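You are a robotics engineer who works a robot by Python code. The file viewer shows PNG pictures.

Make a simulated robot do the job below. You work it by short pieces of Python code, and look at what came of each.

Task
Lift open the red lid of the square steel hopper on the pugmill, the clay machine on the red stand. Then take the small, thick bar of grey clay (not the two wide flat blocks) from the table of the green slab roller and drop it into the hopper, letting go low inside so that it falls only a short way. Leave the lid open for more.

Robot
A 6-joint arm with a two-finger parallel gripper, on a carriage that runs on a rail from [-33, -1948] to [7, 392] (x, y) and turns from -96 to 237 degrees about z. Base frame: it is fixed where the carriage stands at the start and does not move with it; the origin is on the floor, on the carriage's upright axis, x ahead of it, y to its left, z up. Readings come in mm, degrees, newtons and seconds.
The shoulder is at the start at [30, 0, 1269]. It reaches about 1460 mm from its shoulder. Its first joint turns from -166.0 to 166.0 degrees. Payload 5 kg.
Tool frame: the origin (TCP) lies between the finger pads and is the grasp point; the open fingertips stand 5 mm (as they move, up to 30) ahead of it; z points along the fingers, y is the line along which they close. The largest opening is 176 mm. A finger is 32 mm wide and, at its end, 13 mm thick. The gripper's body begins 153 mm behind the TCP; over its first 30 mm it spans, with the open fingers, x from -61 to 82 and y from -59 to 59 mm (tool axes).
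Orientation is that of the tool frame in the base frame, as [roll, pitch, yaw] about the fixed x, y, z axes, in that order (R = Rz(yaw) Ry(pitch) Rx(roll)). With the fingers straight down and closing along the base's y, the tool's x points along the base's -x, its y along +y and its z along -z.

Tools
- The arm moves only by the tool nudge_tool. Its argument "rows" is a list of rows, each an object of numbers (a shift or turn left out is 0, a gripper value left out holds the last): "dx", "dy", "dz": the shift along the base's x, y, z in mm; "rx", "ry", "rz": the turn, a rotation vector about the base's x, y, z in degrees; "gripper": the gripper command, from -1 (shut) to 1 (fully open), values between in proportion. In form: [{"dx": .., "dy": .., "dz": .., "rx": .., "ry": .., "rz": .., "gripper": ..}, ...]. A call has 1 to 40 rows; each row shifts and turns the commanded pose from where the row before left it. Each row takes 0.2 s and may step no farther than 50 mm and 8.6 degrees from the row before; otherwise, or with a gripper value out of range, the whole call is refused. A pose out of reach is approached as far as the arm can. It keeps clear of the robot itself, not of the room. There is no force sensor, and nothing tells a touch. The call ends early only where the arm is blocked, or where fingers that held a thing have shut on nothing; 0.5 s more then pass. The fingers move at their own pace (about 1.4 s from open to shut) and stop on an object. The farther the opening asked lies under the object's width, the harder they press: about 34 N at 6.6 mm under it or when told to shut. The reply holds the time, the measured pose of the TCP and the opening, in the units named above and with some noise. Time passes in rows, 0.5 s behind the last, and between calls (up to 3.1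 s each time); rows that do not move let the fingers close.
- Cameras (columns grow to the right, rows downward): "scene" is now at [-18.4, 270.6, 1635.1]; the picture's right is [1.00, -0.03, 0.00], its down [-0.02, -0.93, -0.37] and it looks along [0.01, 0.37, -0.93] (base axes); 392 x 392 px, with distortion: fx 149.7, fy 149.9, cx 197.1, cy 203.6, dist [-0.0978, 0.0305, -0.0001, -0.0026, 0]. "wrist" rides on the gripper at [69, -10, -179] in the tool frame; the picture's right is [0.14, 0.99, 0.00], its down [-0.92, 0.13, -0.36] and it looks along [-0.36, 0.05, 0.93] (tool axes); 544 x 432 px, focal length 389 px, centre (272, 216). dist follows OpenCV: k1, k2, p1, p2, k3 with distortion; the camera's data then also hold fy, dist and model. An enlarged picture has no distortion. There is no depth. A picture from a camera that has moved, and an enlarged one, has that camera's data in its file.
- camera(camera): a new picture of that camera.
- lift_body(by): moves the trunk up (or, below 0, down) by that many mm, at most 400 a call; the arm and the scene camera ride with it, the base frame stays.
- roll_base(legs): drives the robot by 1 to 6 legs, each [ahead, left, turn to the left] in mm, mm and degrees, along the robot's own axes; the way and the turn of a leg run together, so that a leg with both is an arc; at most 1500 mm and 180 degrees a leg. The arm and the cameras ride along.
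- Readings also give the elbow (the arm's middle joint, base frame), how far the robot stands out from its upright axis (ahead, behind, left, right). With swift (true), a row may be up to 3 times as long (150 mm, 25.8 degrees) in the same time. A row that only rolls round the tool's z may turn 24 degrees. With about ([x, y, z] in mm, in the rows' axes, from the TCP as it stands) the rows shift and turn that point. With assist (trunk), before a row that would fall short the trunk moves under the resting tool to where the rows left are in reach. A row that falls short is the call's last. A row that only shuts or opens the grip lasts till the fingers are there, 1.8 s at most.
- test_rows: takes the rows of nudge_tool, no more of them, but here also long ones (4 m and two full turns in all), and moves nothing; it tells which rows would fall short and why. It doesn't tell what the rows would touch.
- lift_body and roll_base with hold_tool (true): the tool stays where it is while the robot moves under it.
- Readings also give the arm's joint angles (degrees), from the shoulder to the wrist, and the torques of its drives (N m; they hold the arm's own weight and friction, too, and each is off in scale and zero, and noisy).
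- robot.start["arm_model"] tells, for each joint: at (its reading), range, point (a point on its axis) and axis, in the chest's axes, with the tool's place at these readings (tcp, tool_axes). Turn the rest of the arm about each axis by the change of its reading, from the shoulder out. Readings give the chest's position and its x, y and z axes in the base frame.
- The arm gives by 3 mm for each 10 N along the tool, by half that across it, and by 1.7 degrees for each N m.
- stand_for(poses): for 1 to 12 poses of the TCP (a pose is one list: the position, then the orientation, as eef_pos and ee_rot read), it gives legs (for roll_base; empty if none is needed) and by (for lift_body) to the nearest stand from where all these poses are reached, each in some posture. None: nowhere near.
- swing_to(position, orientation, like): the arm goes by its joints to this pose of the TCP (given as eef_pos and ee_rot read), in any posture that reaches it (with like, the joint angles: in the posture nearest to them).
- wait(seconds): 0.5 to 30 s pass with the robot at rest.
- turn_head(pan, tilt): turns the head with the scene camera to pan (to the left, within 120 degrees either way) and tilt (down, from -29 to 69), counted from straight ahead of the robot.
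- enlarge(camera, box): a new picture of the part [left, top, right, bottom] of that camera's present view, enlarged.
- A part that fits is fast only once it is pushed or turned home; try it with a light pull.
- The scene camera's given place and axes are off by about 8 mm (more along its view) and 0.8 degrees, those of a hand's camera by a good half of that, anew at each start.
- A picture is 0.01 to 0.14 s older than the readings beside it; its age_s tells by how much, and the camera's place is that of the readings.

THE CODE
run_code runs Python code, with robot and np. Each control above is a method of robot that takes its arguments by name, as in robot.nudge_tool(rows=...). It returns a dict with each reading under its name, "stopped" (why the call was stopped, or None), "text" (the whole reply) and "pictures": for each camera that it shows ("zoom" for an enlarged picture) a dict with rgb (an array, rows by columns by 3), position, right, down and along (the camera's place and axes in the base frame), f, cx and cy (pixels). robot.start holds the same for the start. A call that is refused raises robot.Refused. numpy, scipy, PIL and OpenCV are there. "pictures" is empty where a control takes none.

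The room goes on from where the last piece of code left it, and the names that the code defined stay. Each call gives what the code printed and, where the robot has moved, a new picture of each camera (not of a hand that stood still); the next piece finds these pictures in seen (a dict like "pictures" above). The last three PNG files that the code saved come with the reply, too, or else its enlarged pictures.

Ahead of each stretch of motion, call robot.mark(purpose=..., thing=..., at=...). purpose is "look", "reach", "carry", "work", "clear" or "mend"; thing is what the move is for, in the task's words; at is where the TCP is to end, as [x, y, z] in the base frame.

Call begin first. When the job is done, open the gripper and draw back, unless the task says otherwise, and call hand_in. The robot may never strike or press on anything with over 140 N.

Request:
begin()

```text
The code runs in /workdir/runs/start0.
time_s: 0.0
eef_pos: [518.3, 606.2, 1352.0]
ee_rot: [-180.0, 0.0, -180.0]
gripper_width: 176.0
joint angles: [-51.2, 26.3, 0.0, 87.0, 0.0, 66.7, 51.1]
joint torques: [0.74, -57.38, -0.72, -21.69, -0.64, -0.74, 0.06]
elbow: [237.5, 255.5, 1829.8]
trunk travel left (down, up): [-236.0, 114.0]
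robot x, y, heading: [1.5, -1.5, 0.0]
stands out: [585.0, 247.0, 726.0, 2180.0]
chest position: [0.3, -0.3, 1269.1]
chest axes: [[1.0, 0.0, 0.0], [0.0, 1.0, 0.0], [0.0, 0.0, 1.0]]
head pan, tilt: [88.5, 68.1]
at 0 s; pictures: scene, wrist
```

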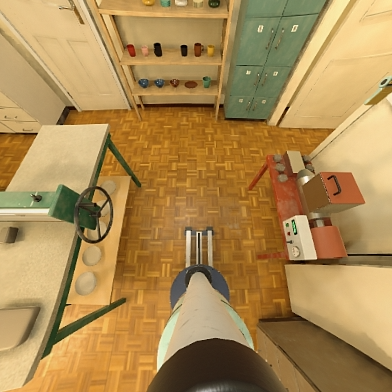

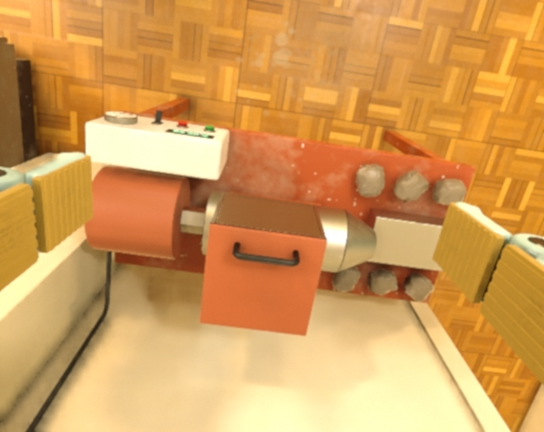

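```python
s=robot.start
for k,v in s.items():
    if k=='pictures':
        for c,p in v.items():
            print(c,{a:(b if a!='rgb' else b.shape) for a,b in p.items()})
    else: print(k,v)
z=robot.enlarge(camera='scene',box=[250,140,380,270])
z2=robot.enlarge(camera='scene',box=[0,170,130,370])
z3=robot.enlarge(camera='wrist',box=[170,170,360,350])
```

```text
stopped None
text time_s: 0.0
eef_pos: [518.3, 606.2, 1352.0]
ee_rot: [-180.0, 0.0, -180.0]
gripper_width: 176.0
joint angles: [-51.2, 26.3, 0.0, 87.0, 0.0, 66.7, 51.1]
joint torques: [0.74, -57.38, -0.72, -21.69, -0.64, -0.74, 0.06]
elbow: [237.5, 255.5, 1829.8]
trunk travel left (down, up): [-236.0, 114.0]
robot x, y, heading: [1.5, -1.5, 0.0]
stands out: [585.0, 247.0, 726.0, 2180.0]
chest position: [0.3, -0.3, 1269.1]
chest axes: [[1.0, 0.0, 0.0], [0.0, 1.0, 0.0], [0.0, 0.0, 1.0]]
head pan, tilt: [88.5, 68.1]
time_s 0.0
eef_pos [518.3, 606.2, 1352.0]
ee_rot [-180.0, 0.0, -180.0]
gripper_width 176.0
joint angles [-51.2, 26.3, 0.0, 87.0, 0.0, 66.7, 51.1]
joint torques [0.74, -57.38, -0.72, -21.69, -0.64, -0.74, 0.06]
elbow [237.5, 255.5, 1829.8]
trunk travel left (down, up) [-236.0, 114.0]
robot x, y, heading [1.5, -1.5, 0.0]
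stands out [585.0, 247.0, 726.0, 2180.0]
chest position [0.3, -0.3, 1269.1]
chest axes [[1.0, 0.0, 0.0], [0.0, 1.0, 0.0], [0.0, 0.0, 1.0]]
head pan, tilt [88.5, 68.1]
scene {'position': array([ -18.4,  270.6, 1635.1]), 'right': array([ 0.9996, -0.0267,  0.    ]), 'down': array([-0.0248, -0.9276, -0.3727]), 'along': array([ 0.01  ,  0.3726, -0.928 ]), 'f': 149.7, 'cx': 197.1, 'cy': 203.6, 'fy': 149.9, 'dist': array([-0.0978,  0.0305, -0.0001, -0.0026,  0.    ]), 'model': 'radial', 'age_s': 0.013, 'rgb': (392, 392, 3)}
wrist {'position': array([ 449.2,  596.7, 1531.8]), 'right': array([-0.138 ,  0.9904,  0.0015]), 'down': array([0.923 , 0.128 , 0.3628]), 'along': array([ 0.3592,  0.0515, -0.9319]), 'f': 388.9, 'cx': 272.0, 'cy': 216.0, 'age_s': 0.02, 'rgb': (432, 544, 3)}
arm_model {'at': [-51.16, 26.34, 0.0, 86.99, 0.03, 66.66, 51.12], 'range': [[-164.0, 164.0], [-84.0, 118.0], [0.0, 0.0], [2.0, 147.0], [-164.0, 164.0], [-115.0, 115.0], [-172.0, 172.0]], 'point': [[30.0, 0.0, -178.0], [30.0, 0.0, 0.0], [84.2, 67.4, 174.6], [236.1, 255.9, 562.2], [333.9, 377.5, 543.9], [518.2, 606.2, 417.2], [518.1, 606.3, 347.2]], 'axis': [[0.0, 0.0, -1.0], [-0.7789, 0.6272, 0.0], [0.0, 0.0, 0.0], [-0.7789, 0.6272, 0.0], [0.5759, 0.7152, -0.396], [-0.7787, 0.6273, 0.0005], [-0.0002, 0.0005, -1.0]], 'slides': [False, False, False, False, False, False, False], 'tcp': [518.1, 606.4, 84.2], 'tool_axes': [[-1.0, -0.0005, 0.0002], [-0.0005, 1.0, 0.0005], [-0.0002, 0.0005, -1.0]]}
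at 0 s; pictures: 002_zoom.png, 003_zoom.png, 004_zoom.png
```

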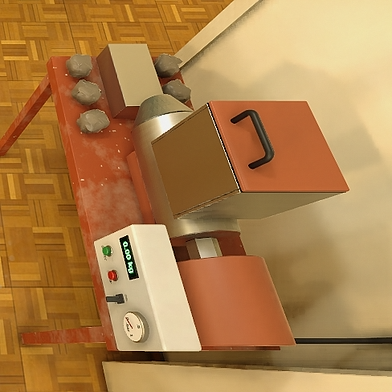

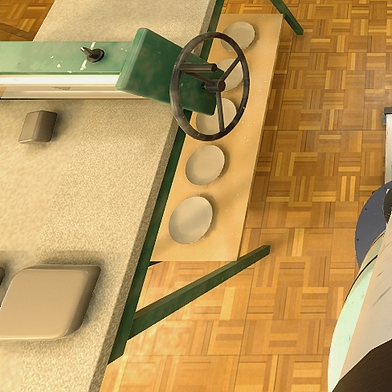

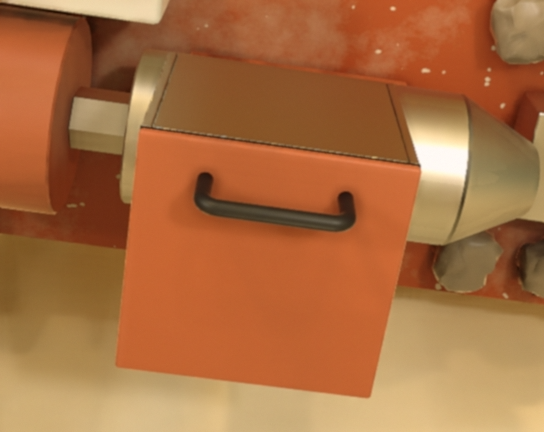

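```python
import cv2
from PIL import Image, ImageDraw
from scipy.spatial.transform import Rotation as Rot
np.set_printoptions(precision=2,suppress=True)
def ray(p,u,v):
    if 'dist' in p and p['dist'] is not None:
        K=np.array([[p['f'],0,p['cx']],[0,p.get('fy',p['f']),p['cy']],[0,0,1]])
        x,y=cv2.undistortPointsIter(np.array([[[u,v]]],float),K,np.array(p['dist']),None,None,(3,100,1e-9))[0,0]
    else:
        x=(u-p['cx'])/p['f'];y=(v-p['cy'])/p.get('fy',p['f'])
    d=p['along']+x*p['right']+y*p['down']
    return np.array(p['position'],float),d/np.linalg.norm(d)
def proj(p,X):
    d=np.array(X,float)-p['position']
    c=np.array([d@p['right'],d@p['down'],d@p['along']])
    if 'dist' in p and p['dist'] is not None:
        K=np.array([[p['f'],0,p['cx']],[0,p.get('fy',p['f']),p['cy']],[0,0,1]])
        return cv2.projectPoints(c[None],np.zeros(3),np.zeros(3),K,np.array(p['dist']))[0][0,0]
    return np.array([p['cx']+p['f']*c[0]/c[2],p['cy']+p.get('fy',p['f'])*c[1]/c[2]])
def tri(*obs):
    A=np.zeros((3,3));b=np.zeros(3);R=[ray(*o) for o in obs]
    for o,d in R:
        M=np.eye(3)-np.outer(d,d);A+=M;b+=M@o
    X=np.linalg.solve(A,b)
    return X,[round(float(np.linalg.norm(np.cross(X-o,d))),1) for o,d in R]
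def onz(p,u,v,z):
    o,d=ray(p,u,v);return o+d*(z-o[2])/d[2]
def show(p,name,s=2,pts=None):
    im=Image.fromarray(p['rgb']);im=im.resize((im.width*s,im.height*s),Image.BICUBIC)
    if pts is not None:
        d=ImageDraw.Draw(im)
        for X in pts:
            u,v=(proj(p,X)+.5)*s;d.ellipse([u-2,v-2,u+2,v+2],fill=(0,255,255))
    im.save(name)
def zoom(c,b): return robot.enlarge(camera=c,box=b)['pictures']['zoom']
A1=zoom('scene',[300,156,368,224]);B1=z3['pictures']['zoom']
for p in (A1,B1): print({a:(b if a!='rgb' else b.shape) for a,b in p.items()})
show(A1,'a.png');show(B1,'b.png')
```

```text
{'position': array([ -18.4,  270.6, 1635.1]), 'right': array([ 1.  , -0.03,  0.  ]), 'down': array([-0.02, -0.93, -0.37]), 'along': array([ 0.01,  0.37, -0.93]), 'f': 741.1, 'cx': -535.7, 'cy': 269.3, 'age_s': 0.013, 'rgb': (392, 392, 3)}
{'position': array([ 449.2,  596.7, 1531.8]), 'right': array([-0.14,  0.99,  0.  ]), 'down': array([0.92, 0.13, 0.36]), 'along': array([ 0.36,  0.05, -0.93]), 'f': 933.2, 'cx': 288.8, 'cy': 110.4, 'age_s': 0.02, 'rgb': (432, 544, 3)}
at 0 s; pictures: a.png, b.png
```

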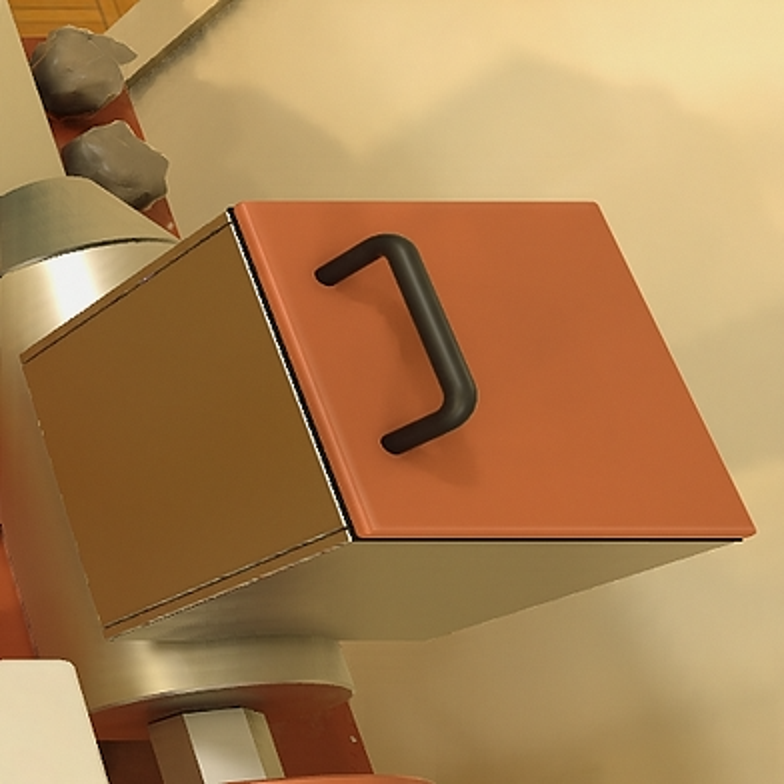

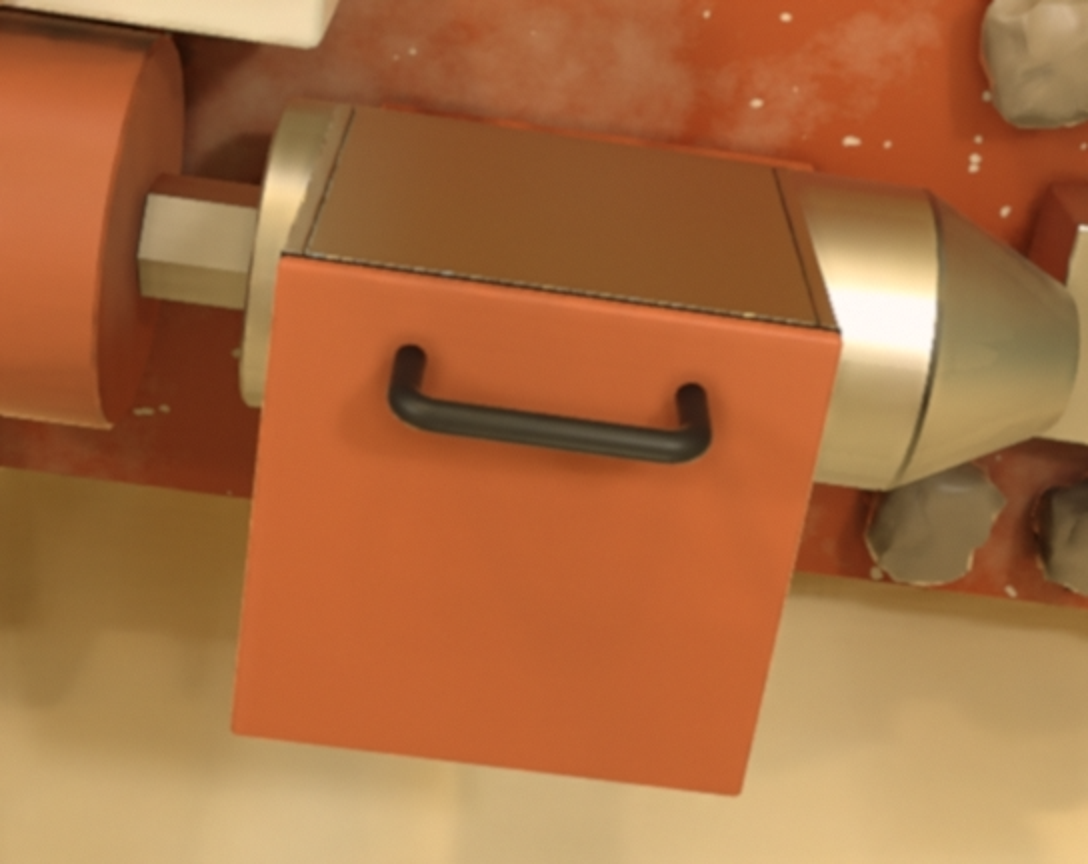

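```python
def h(p,u,v,s=2): return (p,u/s-.5,v/s-.5)
pairs={'front -y':((364,534),(282,259)),'front +y':((240,203),(840,336)),'back +y':((597,202),(741,795)),'back -y':((756,533),(232,733)),
'foot-y':((392,444),(411,357)),'foot+y':((325,276),(692,395)),'hop bot -y':((105,638),(335,107)),'hop bot +y':((20,357),(795,169)),
'seam -y':((104,628),(353,108)),'seam+y':((23,363),(775,170)),
'bend-y':((462,403),(408,408)),'bend+y':((394,247),(692,444))}
for k,(a,b) in pairs.items(): print(k,*tri(h(A1,*a),h(B1,*b)))
S0=robot.start['pictures']['scene']
show(S0,'a.png',3)
A2=zoom('scene',[0,205,66,271]);show(A2,'b.png',2)
```

```text
front -y [701.44 530.34 951.05] [1.9, 1.9]
front +y [699.13 719.41 961.04] [2.0, 2.0]
back +y [893.48 717.7  957.99] [4.0, 4.0]
back -y [898.07 526.58 948.93] [2.8, 2.8]
foot-y [729.67 577.15 955.63] [2.1, 2.1]
foot+y [728.63 673.69 959.82] [2.2, 2.2]
hop bot -y [700.83 529.98 780.52] [0.9, 0.9]
hop bot +y [702.69 723.86 783.33] [2.6, 2.6]
seam -y [700.67 536.77 781.4 ] [0.2, 0.2]
seam+y [702.38 716.64 785.76] [0.7, 0.7]
bend-y [728.15 579.66 995.68] [1.8, 1.8]
bend+y [730.71 670.49 993.95] [3.9, 3.9]
at 0 s; pictures: a.png, b.png
```

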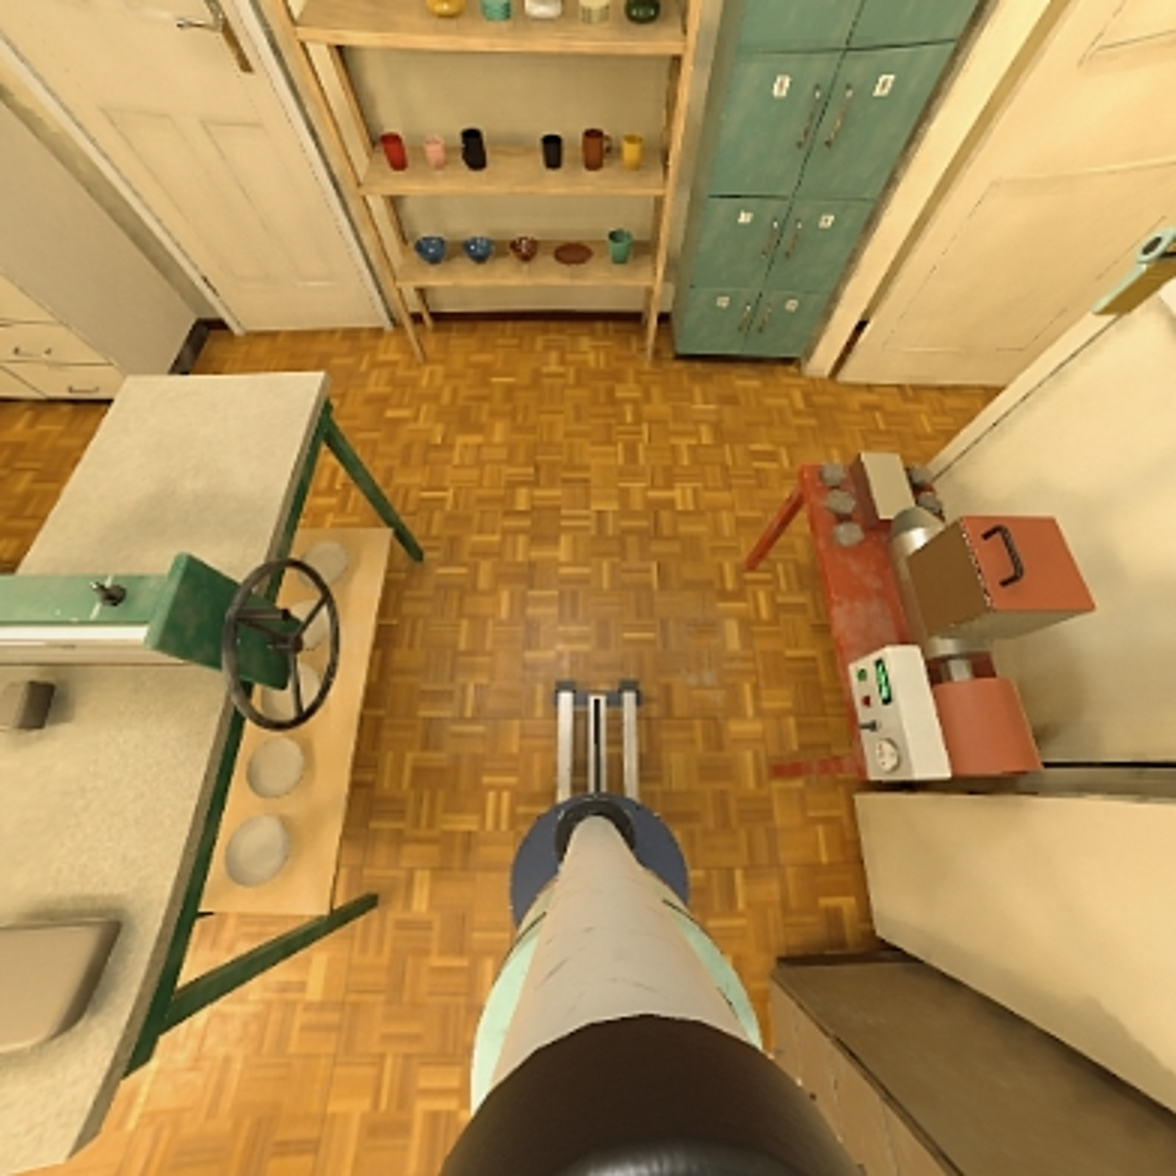

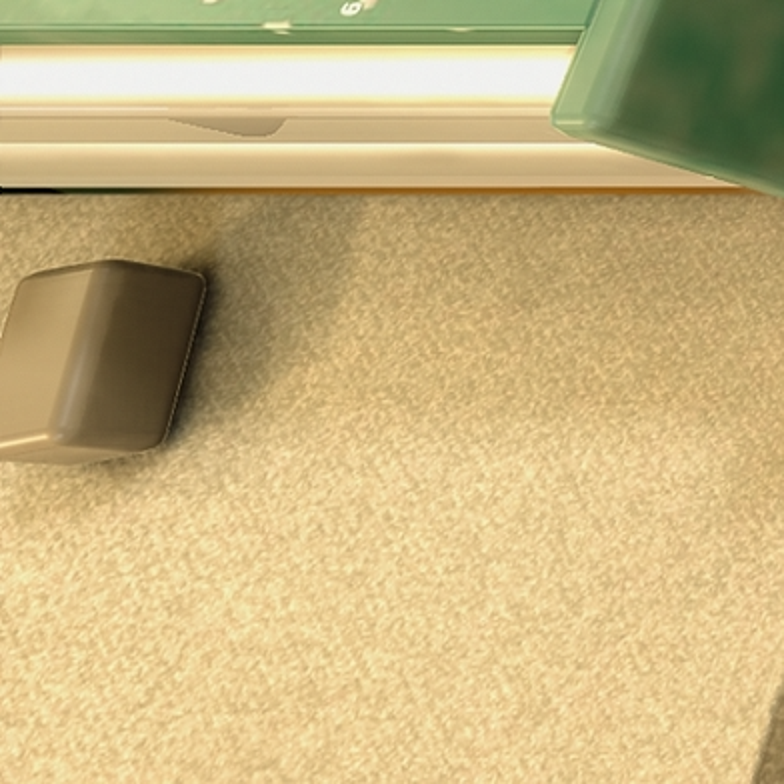

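```python
W0=robot.start['pictures']['wrist']
robot.mark(purpose='look',thing='red lid of the hopper',at=[518.3,606.2,1352.0])
r=robot.turn_head(pan=25,tilt=35)
print(r['text'])
S1=robot.camera(camera='scene')['pictures']['scene']
print({a:(b if a!='rgb' else b.shape) for a,b in S1.items()})
c=proj(S1,[800,625,940]);print(c)
A3=zoom('scene',[int(c[0])-33,int(c[1])-33,int(c[0])+33,int(c[1])+33])
show(S1,'a.png',3);show(A3,'b.png',2)
```

```text
time_s: 2.4
eef_pos: [518.3, 606.2, 1352.0]
ee_rot: [-180.0, 0.0, -180.0]
gripper_width: 176.0
joint angles: [-51.2, 26.3, 0.0, 87.0, 0.0, 66.7, 51.1]
joint torques: [1.45, -56.87, -0.36, -21.1, -0.72, -0.76, -0.09]
elbow: [237.5, 255.5, 1829.8]
trunk travel left (down, up): [-236.0, 114.0]
robot x, y, heading: [1.5, -1.5, 0.0]
stands out: [585.0, 247.0, 726.0, 2180.0]
chest position: [0.3, -0.3, 1269.1]
chest axes: [[1.0, 0.0, 0.0], [0.0, 1.0, 0.0], [0.0, 0.0, 1.0]]
head pan, tilt: [25.0, 35.0]
{'position': array([  67.6,  250.9, 1681.8]), 'right': array([ 0.42, -0.91,  0.  ]), 'down': array([-0.52, -0.24, -0.82]), 'along': array([ 0.74,  0.35, -0.57]), 'f': 149.7, 'cx': 197.1, 'cy': 203.6, 'fy': 149.9, 'dist': array([-0.1 ,  0.03, -0.  , -0.  ,  0.  ]), 'model': 'radial', 'age_s': 0.041, 'rgb': (392, 392, 3)}
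[193.05 222.12]
at 2 s; pictures: scene, wrist, a.png, b.png
```

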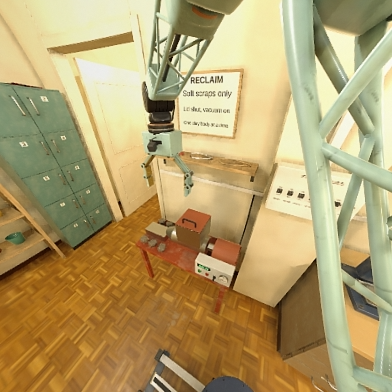

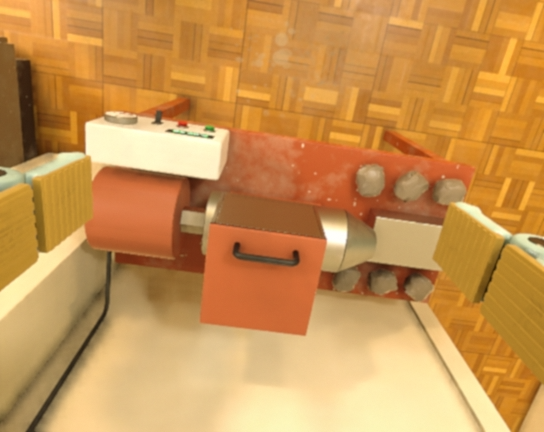

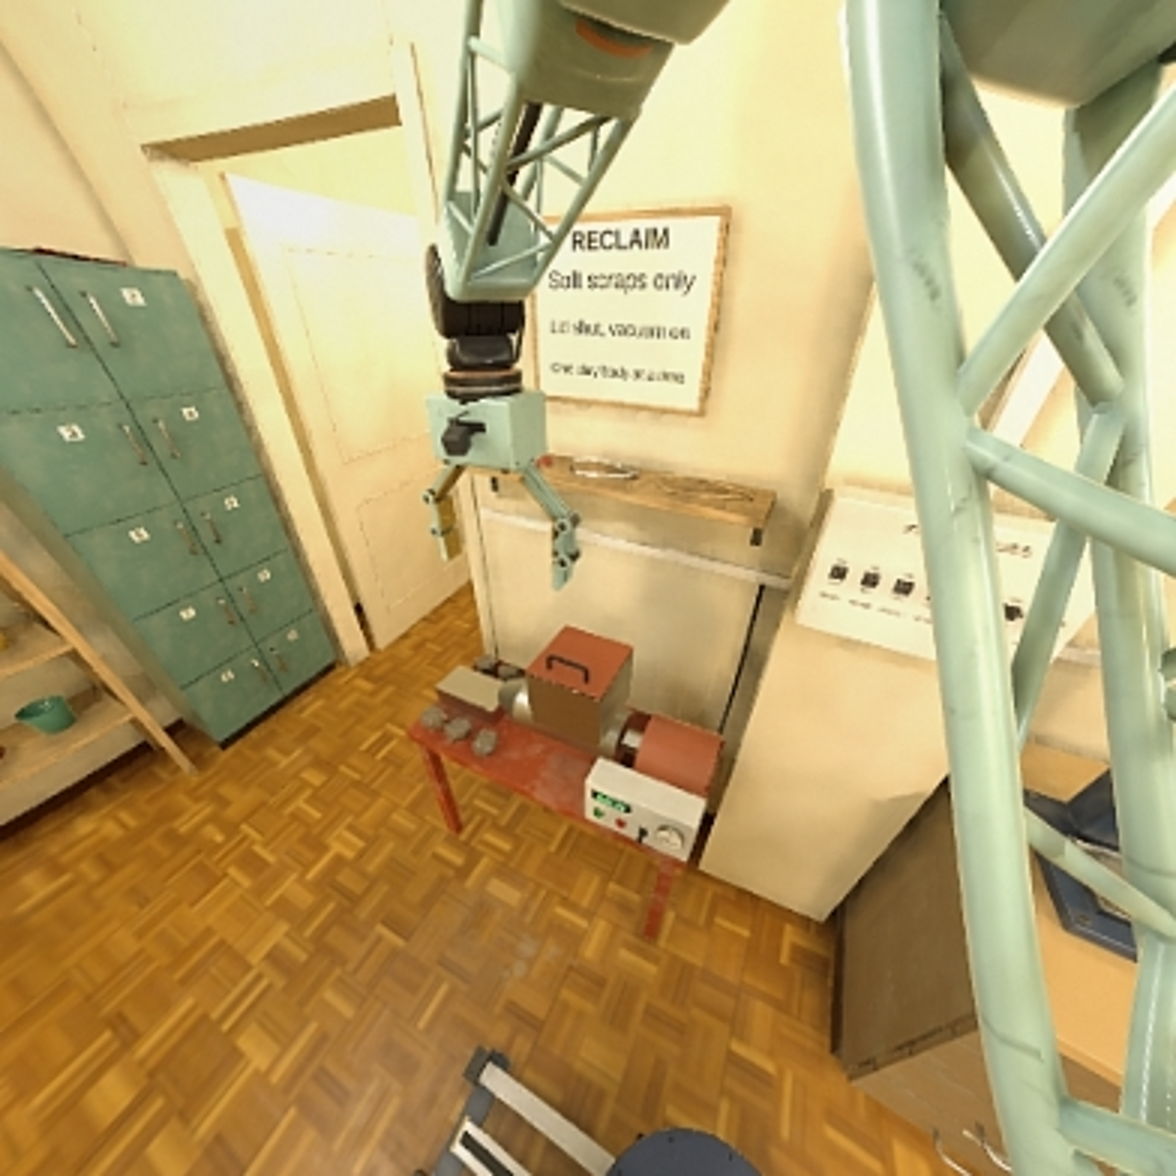

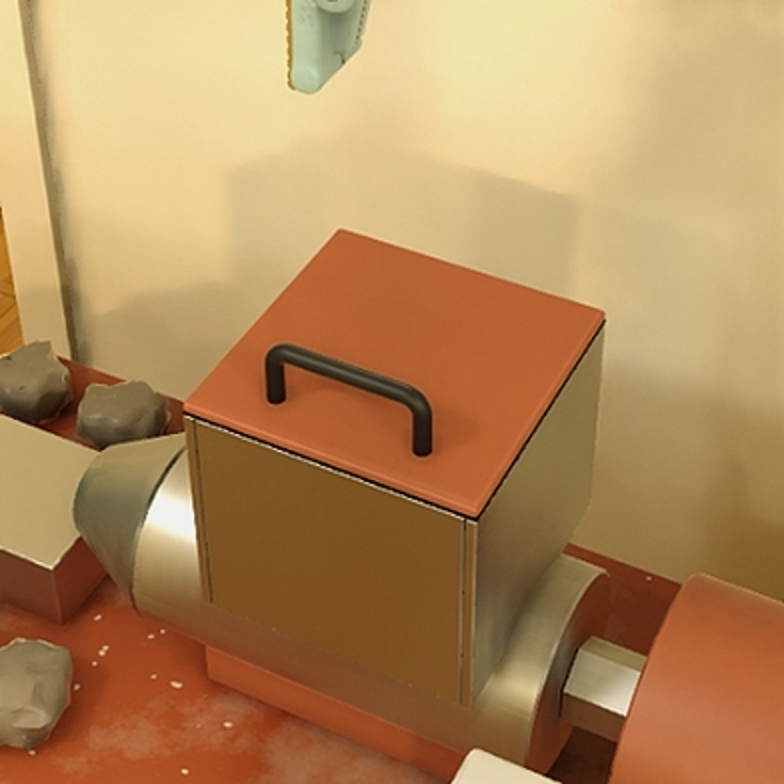

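```python
p3={'front -y':(477,511),'front +y':(185,407),'back +y':(341,230),'back -y':(605,314),'foot-y':(423,450),'foot+y':(276,398),'hop bot -y':(472,707),'seam+y':(211,603),'bend-y':(418,401),'bend+y':(279,354)}
for k,c in p3.items():
    a,b=pairs[k];print(k,*tri(h(A1,*a),h(B1,*b),h(A3,*c)),*tri(h(B1,*b),h(A3,*c)))
A4=zoom('scene',[150,130,280,260]);show(A4,'a.png',3)
A5=zoom('scene',[210,140,276,206]);show(A5,'b.png',2)
show(W0,'c.png',2)
```

```text
front -y [702.66 529.23 956.17] [3.5, 5.3, 7.9] [699.68 529.11 963.95] [6.2, 6.2]
front +y [699.23 717.21 966.52] [3.4, 4.4, 6.4] [694.7  714.35 976.54] [4.7, 4.7]
back +y [893.26 715.36 964.12] [3.5, 7.6, 8.6] [884.78 712.73 974.88] [7.6, 7.6]
back -y [899.11 525.66 953.23] [2.4, 6.3, 7.7] [894.92 525.84 959.15] [6.8, 6.8]
foot-y [730.59 575.86 960.49] [3.1, 5.3, 7.3] [727.11 575.34 968.12] [5.9, 5.9]
foot+y [728.52 671.77 965.94] [3.7, 4.9, 7.0] [723.45 669.66 976.24] [5.3, 5.3]
hop bot -y [701.57 529.13 786.71] [5.1, 2.2, 7.2] [698.88 528.06 797.6 ] [4.0, 4.0]
seam+y [701.94 714.8  792.8 ] [4.0, 2.7, 5.9] [697.7  711.76 805.28] [3.3, 3.3]
bend-y [729.44 578.33 999.51] [2.7, 4.9, 6.9] [ 726.59  577.67 1005.71] [5.7, 5.7]
bend+y [ 730.43  668.59 1000.11] [4.0, 6.6, 7.1] [ 724.95  667.31 1009.66] [6.2, 6.2]
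at 2 s; pictures: a.png, b.png, c.png
```

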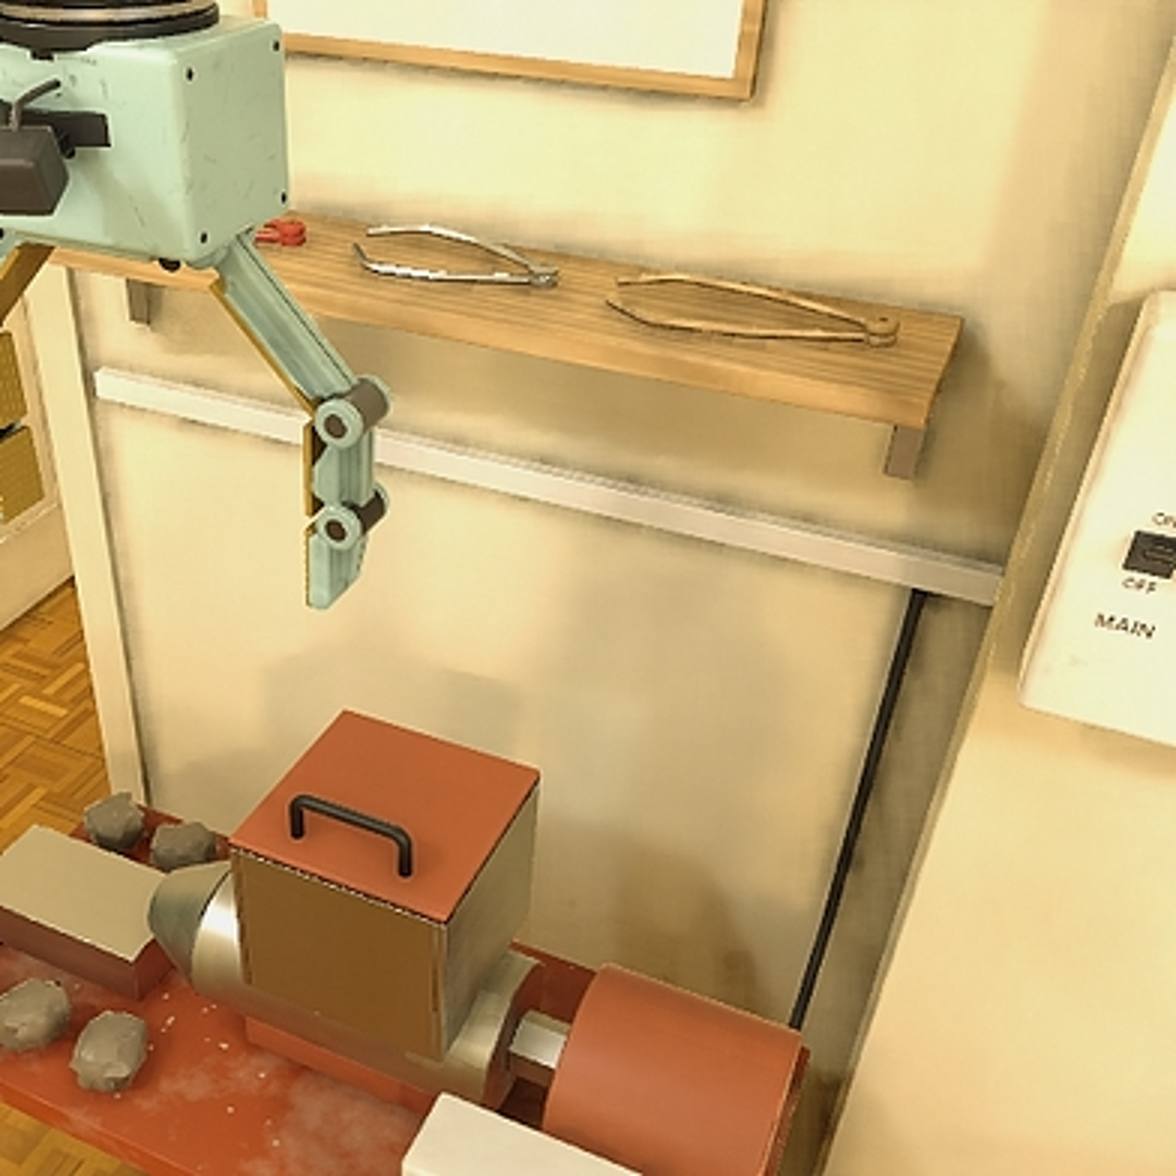

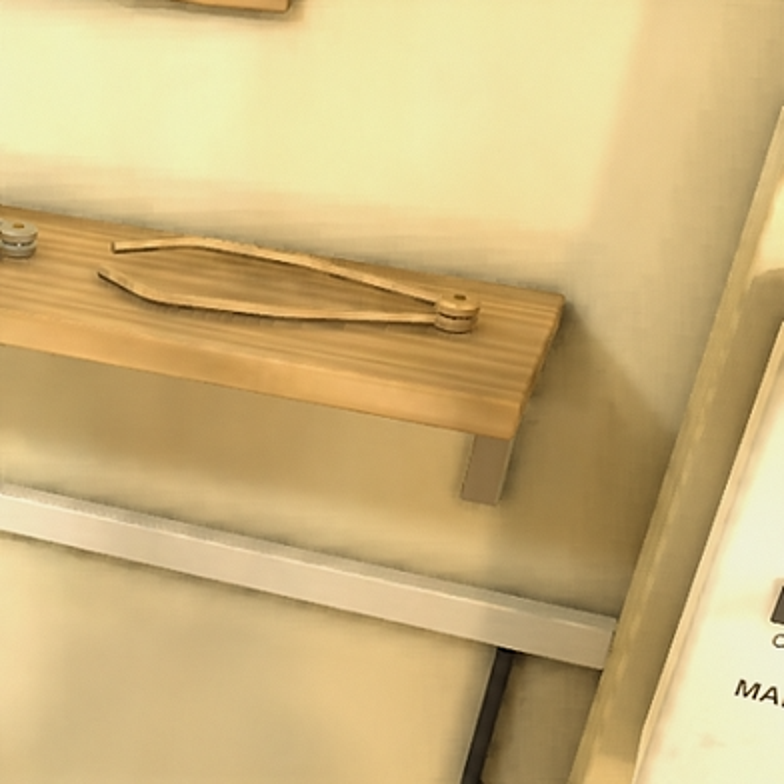

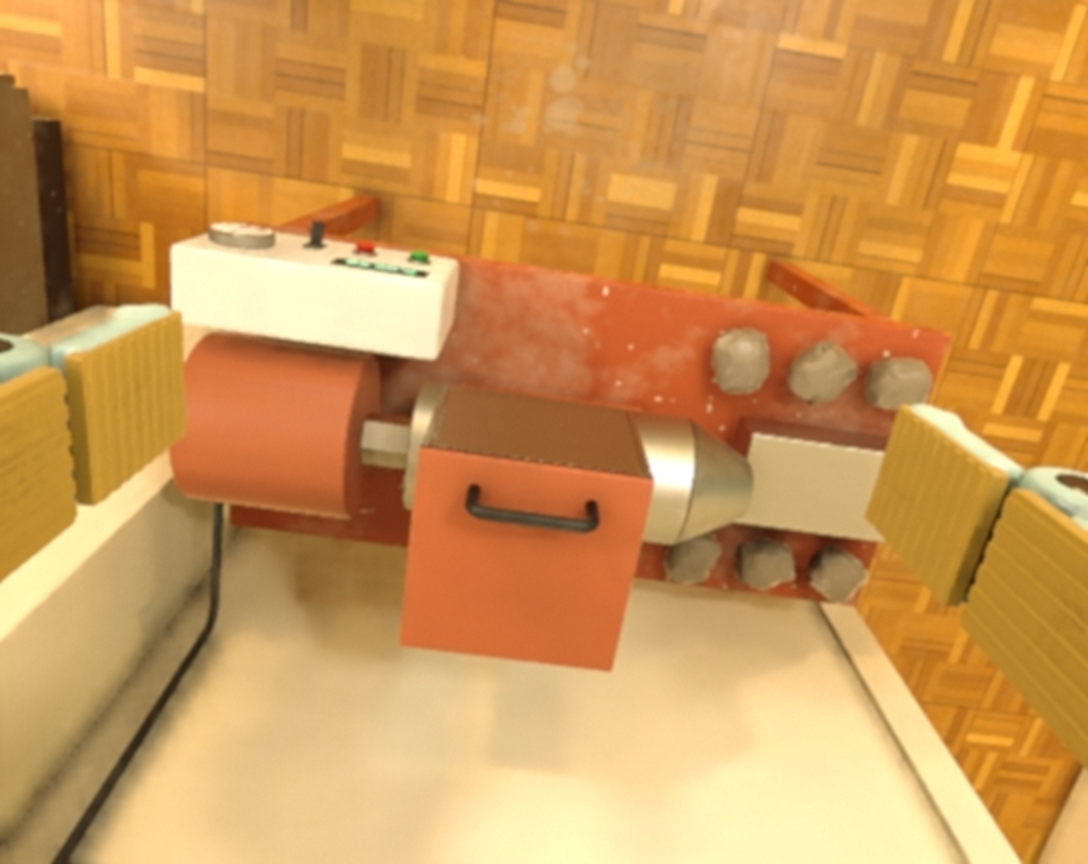

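```python
def vline(*obs):
    A=np.zeros((2,2));b=np.zeros(2)
    for o_ in obs:
        o,d=ray(*o_);d=d[:2]/np.linalg.norm(d[:2]);M=np.eye(2)-np.outer(d,d);A+=M;b+=M@o[:2]
    return np.linalg.solve(A,b)
print('cable',vline(h(W0,210,630),h(W0,60,862),h(A4,917,595,3),h(A4,797,1025,3)))
print('frame',vline(h(W0,822,605),h(W0,962,862),h(A4,75,270,3),h(A4,143,790,3)))
def onx(p,u,v,x):
    o,d=ray(p,u,v);return o+d*(x-o[0])/d[0]
print('far frame floor',onz(*h(S1,352,665,3),0),onz(*h(S0,805,374,3),0))
for xw in (1100,1150,1200,1250):
    b=onx(*h(A5,565,296),xw);print(xw,b,onz(*h(A5,522,408),b[2]), onx(*h(A5,560,610),xw))
```

```text
cable [1080.44  267.02]
frame [912.65 974.84]
far frame floor [1187.92 2288.43    0.  ] [1164.06 2256.54    0.  ]
1100 [1100.    279.17 1339.87] [ 922.97  281.3  1339.87] [1100.    236.4  1140.88]
1150 [1150.    280.54 1323.31] [ 964.4   282.77 1323.31] [1150.    235.7  1114.68]
1200 [1200.    281.91 1306.76] [1005.82  284.24 1306.76] [1200.    234.99 1088.48]
1250 [1250.    283.28 1290.2 ] [1047.25  285.71 1290.2 ] [1250.    234.29 1062.29]
at 2 s; pictures: none, as the robot has not moved
```

```python
def projN(p,X):
    d=X-p['position'];c=np.stack([d@p['right'],d@p['down'],d@p['along']],-1)
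    x=c[...,0]/c[...,2];y=c[...,1]/c[...,2]
    if 'dist' in p:
        k1,k2,p1,p2,k3=p['dist'];r2=x*x+y*y;g=1+k1*r2+k2*r2*r2
        x,y=x*g+2*p1*x*y+p2*(r2+2*x*x),y*g+p1*(r2+2*y*y)+2*p2*x*y
    return p['cx']+p['f']*x,p['cy']+p.get('fy',p['f'])*y
def ortho(p,x0,x1,y0,y1,z,res):
    xs=np.arange(x0,x1,res);ys=np.arange(y1,y0,-res);X,Y=np.meshgrid(xs,ys)
    u,v=projN(p,np.stack([X,Y,np.full_like(X,z)],-1).astype(float))
    return cv2.remap(p['rgb'],u.astype('f4'),v.astype('f4'),cv2.INTER_CUBIC)
A6=zoom('scene',[70,215,220,365])
A7=zoom('scene',[100,170,180,250])
ims=[ortho(p,0,1400,-100,1700,0,3) for p in (W0,S0,A6)]
Image.fromarray(np.hstack(ims)).save('a.png');show(A6,'b.png',3);show(A7,'c.png',3)
```

```text
at 2 s; pictures: a.png, b.png, c.png
```

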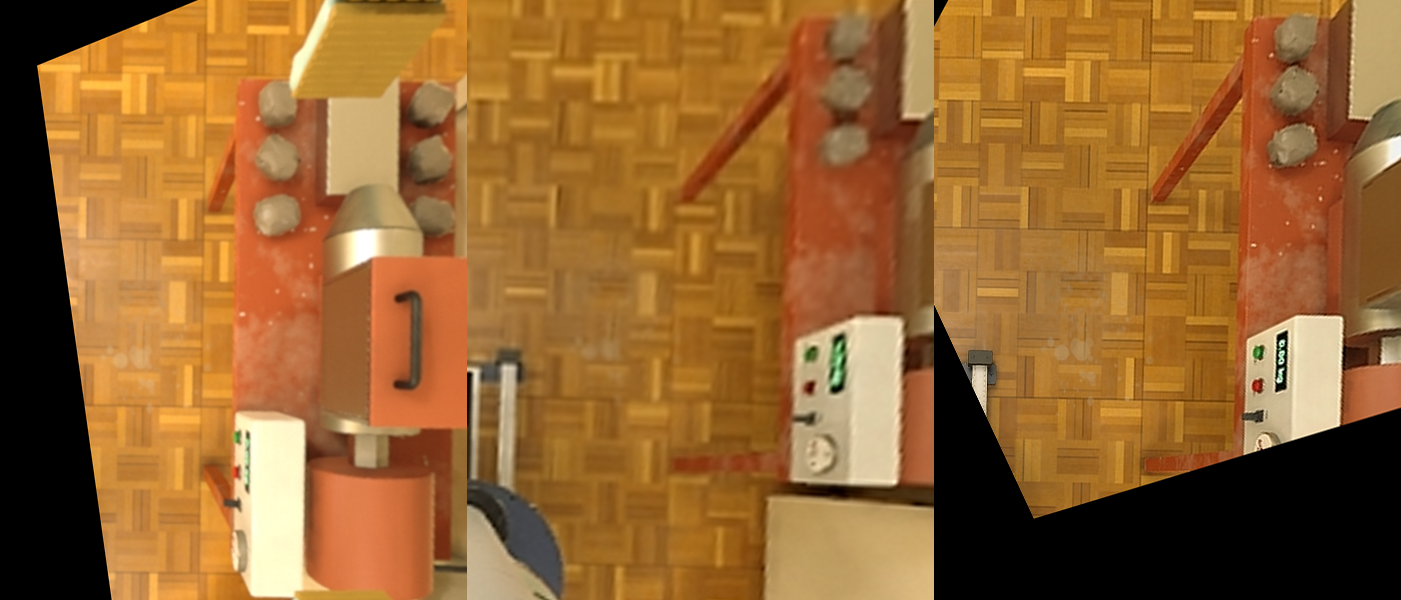

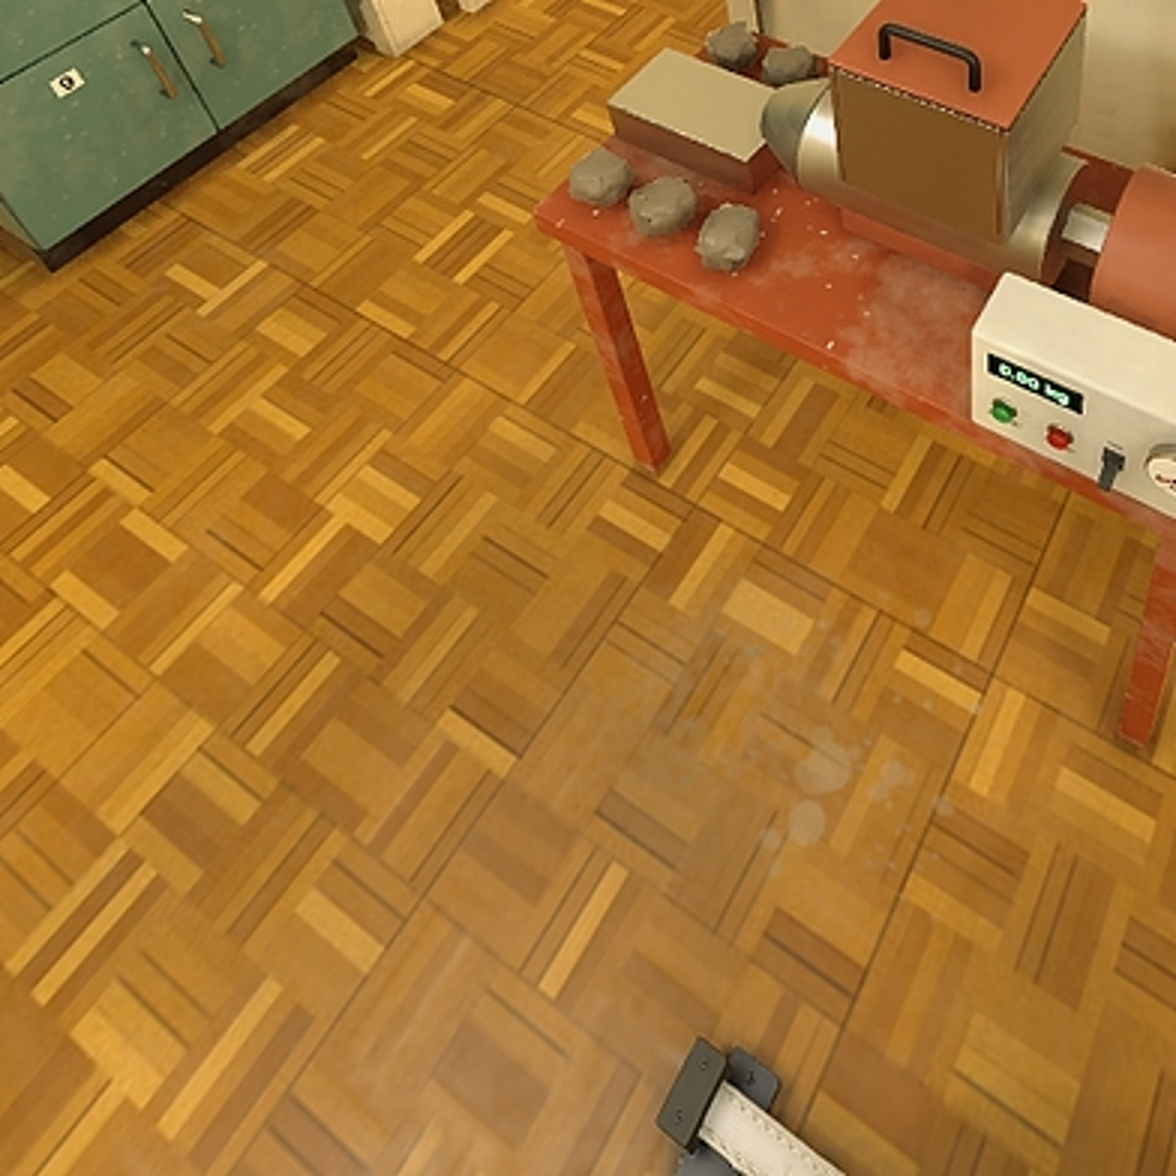

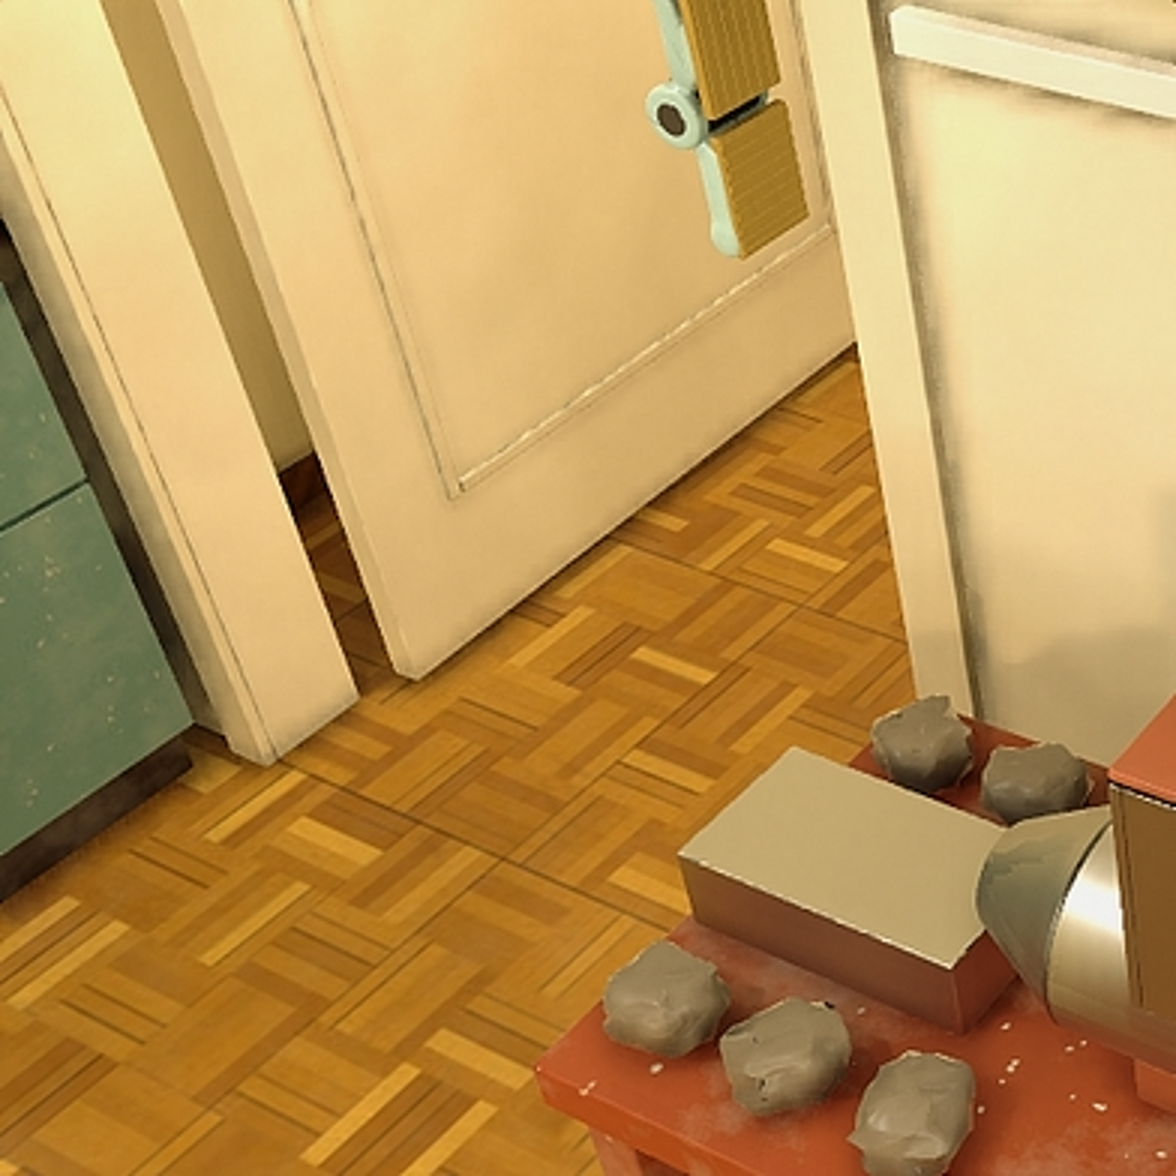

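```python
from scipy.optimize import least_squares
for p in (S0,S1,A1,A2,A3,A4,A5,A6,A7): p['cam']='s'
for p in (W0,B1): p['cam']='w'
def corr(p,th):
    t=th[:6] if p['cam']=='s' else th[6:12]
    M=np.stack([p['right'],p['down'],p['along']],1)
    M2=M@Rot.from_rotvec(np.radians(t[:3])).as_matrix()
    q=dict(p);q['position']=p['position']+M@t[3:6];q['right'],q['down'],q['along']=M2.T
    return q
def floor_matches(pa,pb,x0,x1,y0,y1,z=0,res=3,T=30,Sr=18,thr=.8):
    a=cv2.cvtColor(ortho(pa,x0,x1,y0,y1,z,res),cv2.COLOR_RGB2GRAY);b=cv2.cvtColor(ortho(pb,x0,x1,y0,y1,z,res),cv2.COLOR_RGB2GRAY)
    out=[]
    for i in range(T+Sr,a.shape[0]-T-Sr,40):
        for j in range(T+Sr,a.shape[1]-T-Sr,40):
            t=a[i-T:i+T+1,j-T:j+T+1];w=b[i-T-Sr:i+T+Sr+1,j-T-Sr:j+T+Sr+1]
            if t.min()<25 or w.min()<25: continue
            m=cv2.matchTemplate(w,t,cv2.TM_CCOEFF_NORMED);_,mx,_,(u,v)=cv2.minMaxLoc(m)
            if mx<thr or not(0<u<2*Sr and 0<v<2*Sr): continue
            du=.5*(m[v,u-1]-m[v,u+1])/(m[v,u-1]-2*m[v,u]+m[v,u+1]);dv=.5*(m[v-1,u]-m[v+1,u])/(m[v-1,u]-2*m[v,u]+m[v+1,u])
            Xa=np.array([x0+j*res,y1-i*res,z],float);Xb=Xa+[(u+du-Sr)*res,-(v+dv-Sr)*res,0]
            out.append([(pa,*proj(pa,Xa)),(pb,*proj(pb,Xb))])
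    return out
FM=floor_matches(W0,A6,100,680,200,1700)+floor_matches(W0,S0,100,680,0,1700)+floor_matches(S0,A6,-300,680,700,2200)+floor_matches(S0,A7,700,1700,1650,2300)
print(len(FM))
TM=[[h(A1,*pairs[k][0]),h(B1,*pairs[k][1]),h(A3,*p3[k])] for k in ['front -y','front +y','back +y','back -y','foot-y','foot+y']]
TM+=[[h(W0,950,337),h(A7,537,1063,3)],[h(W0,753,433),h(A7,951,967,3)],[h(W0,605,291),h(A6,830,345,3)]]
def resid(th):
    r=list(th[:3]/.5)+list(th[3:6]/np.array([5,5,8]))+list(th[6:9]/.3)+list(th[9:12]/np.array([3,3,4]))
    for m in FM:
        a,b=[onz(corr(o[0],th),o[1],o[2],0) for o in m];r+=list((a-b)[:2]/8)
    for m in TM:
        ob=[(corr(o[0],th),o[1],o[2]) for o in m];X,_=tri(*ob)
        for o in ob:
            oo,d=ray(*o);r+=list(np.cross(X-oo,d)/1.)
    return np.array(r)
sol=least_squares(resid,np.zeros(12),loss='soft_l1');TH=sol.x;print(TH,np.sqrt(np.mean(sol.fun**2)),np.sqrt(np.diag(np.linalg.inv(sol.jac.T@sol.jac))))
def C(p): return corr(p,TH)
def hc(p,u,v,s=2): return h(C(p),u,v,s)
for m in TM: print(*tri(*[(C(o[0]),o[1],o[2]) for o in m]))
for k in ['bend-y','bend+y','hop bot -y','seam+y']: print(k,*tri(hc(A1,*pairs[k][0]),hc(B1,*pairs[k][1]),hc(A3,*p3[k])))
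print('cable',vline(hc(W0,210,630),hc(W0,60,862),hc(A4,917,595,3),hc(A4,797,1025,3)))
print('frame',vline(hc(W0,822,605),hc(W0,962,862),hc(A4,75,270,3),hc(A4,143,790,3),hc(S0,935,475,3),hc(S0,1110,322,3)))
print('far frame floor',onz(*hc(A7,268,767,3),0),onz(*hc(A7,230,752,3),0),onz(*hc(A7,358,698,3),0))
print('floor line',onz(*hc(A7,285,765,3),0),onz(*hc(A7,670,926,3),0),onz(*hc(A6,180,215,3),0),onz(*hc(A6,1150,772,3),0))
```

```text
59
[-0.8   0.01 -0.69 -6.83  1.15  2.57  0.01  0.16  0.13 -1.19  0.46 -0.6 ] 0.30863306466078905 [0.11 0.17 0.16 2.89 2.57 3.19 0.16 0.14 0.25 2.69 2.79 3.34]
[705.58 530.81 939.83] [0.6, 0.6, 1.1]
[708.05 726.57 939.09] [0.3, 0.1, 0.4]
[906.24 724.89 938.67] [0.8, 0.4, 0.8]
[902.05 527.85 940.05] [0.9, 0.3, 1.1]
[734.99 578.84 942.19] [0.1, 0.1, 0.2]
[736.33 678.69 941.76] [0.1, 0.2, 0.2]
[ 615.12 1124.11  603.6 ] [0.3, 0.3]
[745.98 889.46 675.93] [0.1, 0.1]
[615.46 696.07 607.61] [0.8, 0.8]
bend-y [733.37 581.51 982.51] [0.9, 0.7, 0.5]
bend+y [738.03 675.55 977.27] [1.5, 1.2, 0.4]
hop bot -y [706.27 529.83 764.18] [1.2, 1.0, 0.4]
seam+y [710.9  722.81 759.73] [0.8, 0.2, 1.0]
cable [1079.18  267.92]
frame [1214.97 1238.15]
far frame floor [1109.09 2197.21    0.  ] [1107.83 2257.32    0.  ] [1240.95 2199.79    0.  ]
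floor line [1119.98 2182.49    0.  ] [1120.93 1615.8     0.  ] [ 621.02 2209.38    0.  ] [591.82 259.09   0.  ]
at 2 s; pictures: none, as the robot has not moved
```

```python
for xw in (1080,1090,1100):
    b=onx(*hc(A5,565,296),xw);f=onz(*hc(A5,522,406),b[2]);print(xw,b,f,'under',onx(*hc(A5,513,438),f[0]),'duct',onx(*hc(A5,560,610),xw),onx(*hc(A5,560,660),xw-22),'bracket',onx(*hc(A5,480,502),xw-5))
    zu=onx(*hc(A5,513,438),f[0])[2]
    print('   left', onz(*hc(A4,52,262,3),zu),onz(*hc(A4,320,318,3),zu),onz(*hc(A4,300,213,3),b[2]))
B2=zoom('wrist',[222,220,314,293]);B2['cam']='w';show(B2,'a.png',2)
A8=zoom('scene',[135,130,205,200]);A8['cam']='s';show(A8,'b.png',3)
A9=zoom('scene',[115,55,225,165]);A9['cam']='s';show(A9,'c.png',3)
print('bar mid',tri(hc(A1,433,320),hc(B1,551,431),hc(A3,349,374)))
```

```text
1080 [1080.    287.28 1333.51] [ 911.62  288.66 1333.51] under [ 911.62  288.98 1316.17] duct [1080.    242.18 1137.4 ] [1058.    234.19 1115.  ] bracket [1075.    304.32 1201.07]
   left [ 917.53 1002.03 1316.17] [ 906.18  737.13 1316.17] [1083.31  854.83 1333.51]
1090 [1090.    287.57 1330.1 ] [ 919.96  288.97 1330.1 ] under [ 919.96  289.29 1312.58] duct [1090.    242.03 1132.05] [1068.    233.95 1109.31] bracket [1085.    304.78 1196.33]
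   left [ 925.93 1009.37 1312.58] [ 914.47  741.86 1312.58] [1093.35  860.72 1330.1 ]
1100 [1100.    287.86 1326.69] [ 928.3   289.27 1326.69] under [ 928.3  289.6 1309. ] duct [1100.    241.87 1126.71] [1078.    233.71 1103.62] bracket [1095.    305.25 1191.59]
   left [ 934.33 1016.71 1309.  ] [ 922.75  746.59 1309.  ] [1103.38  866.61 1326.69]
bar mid (array([736.64, 628.44, 981.89]), [0.5, 0.4, 0.6])
at 2 s; pictures: a.png, b.png, c.png
```

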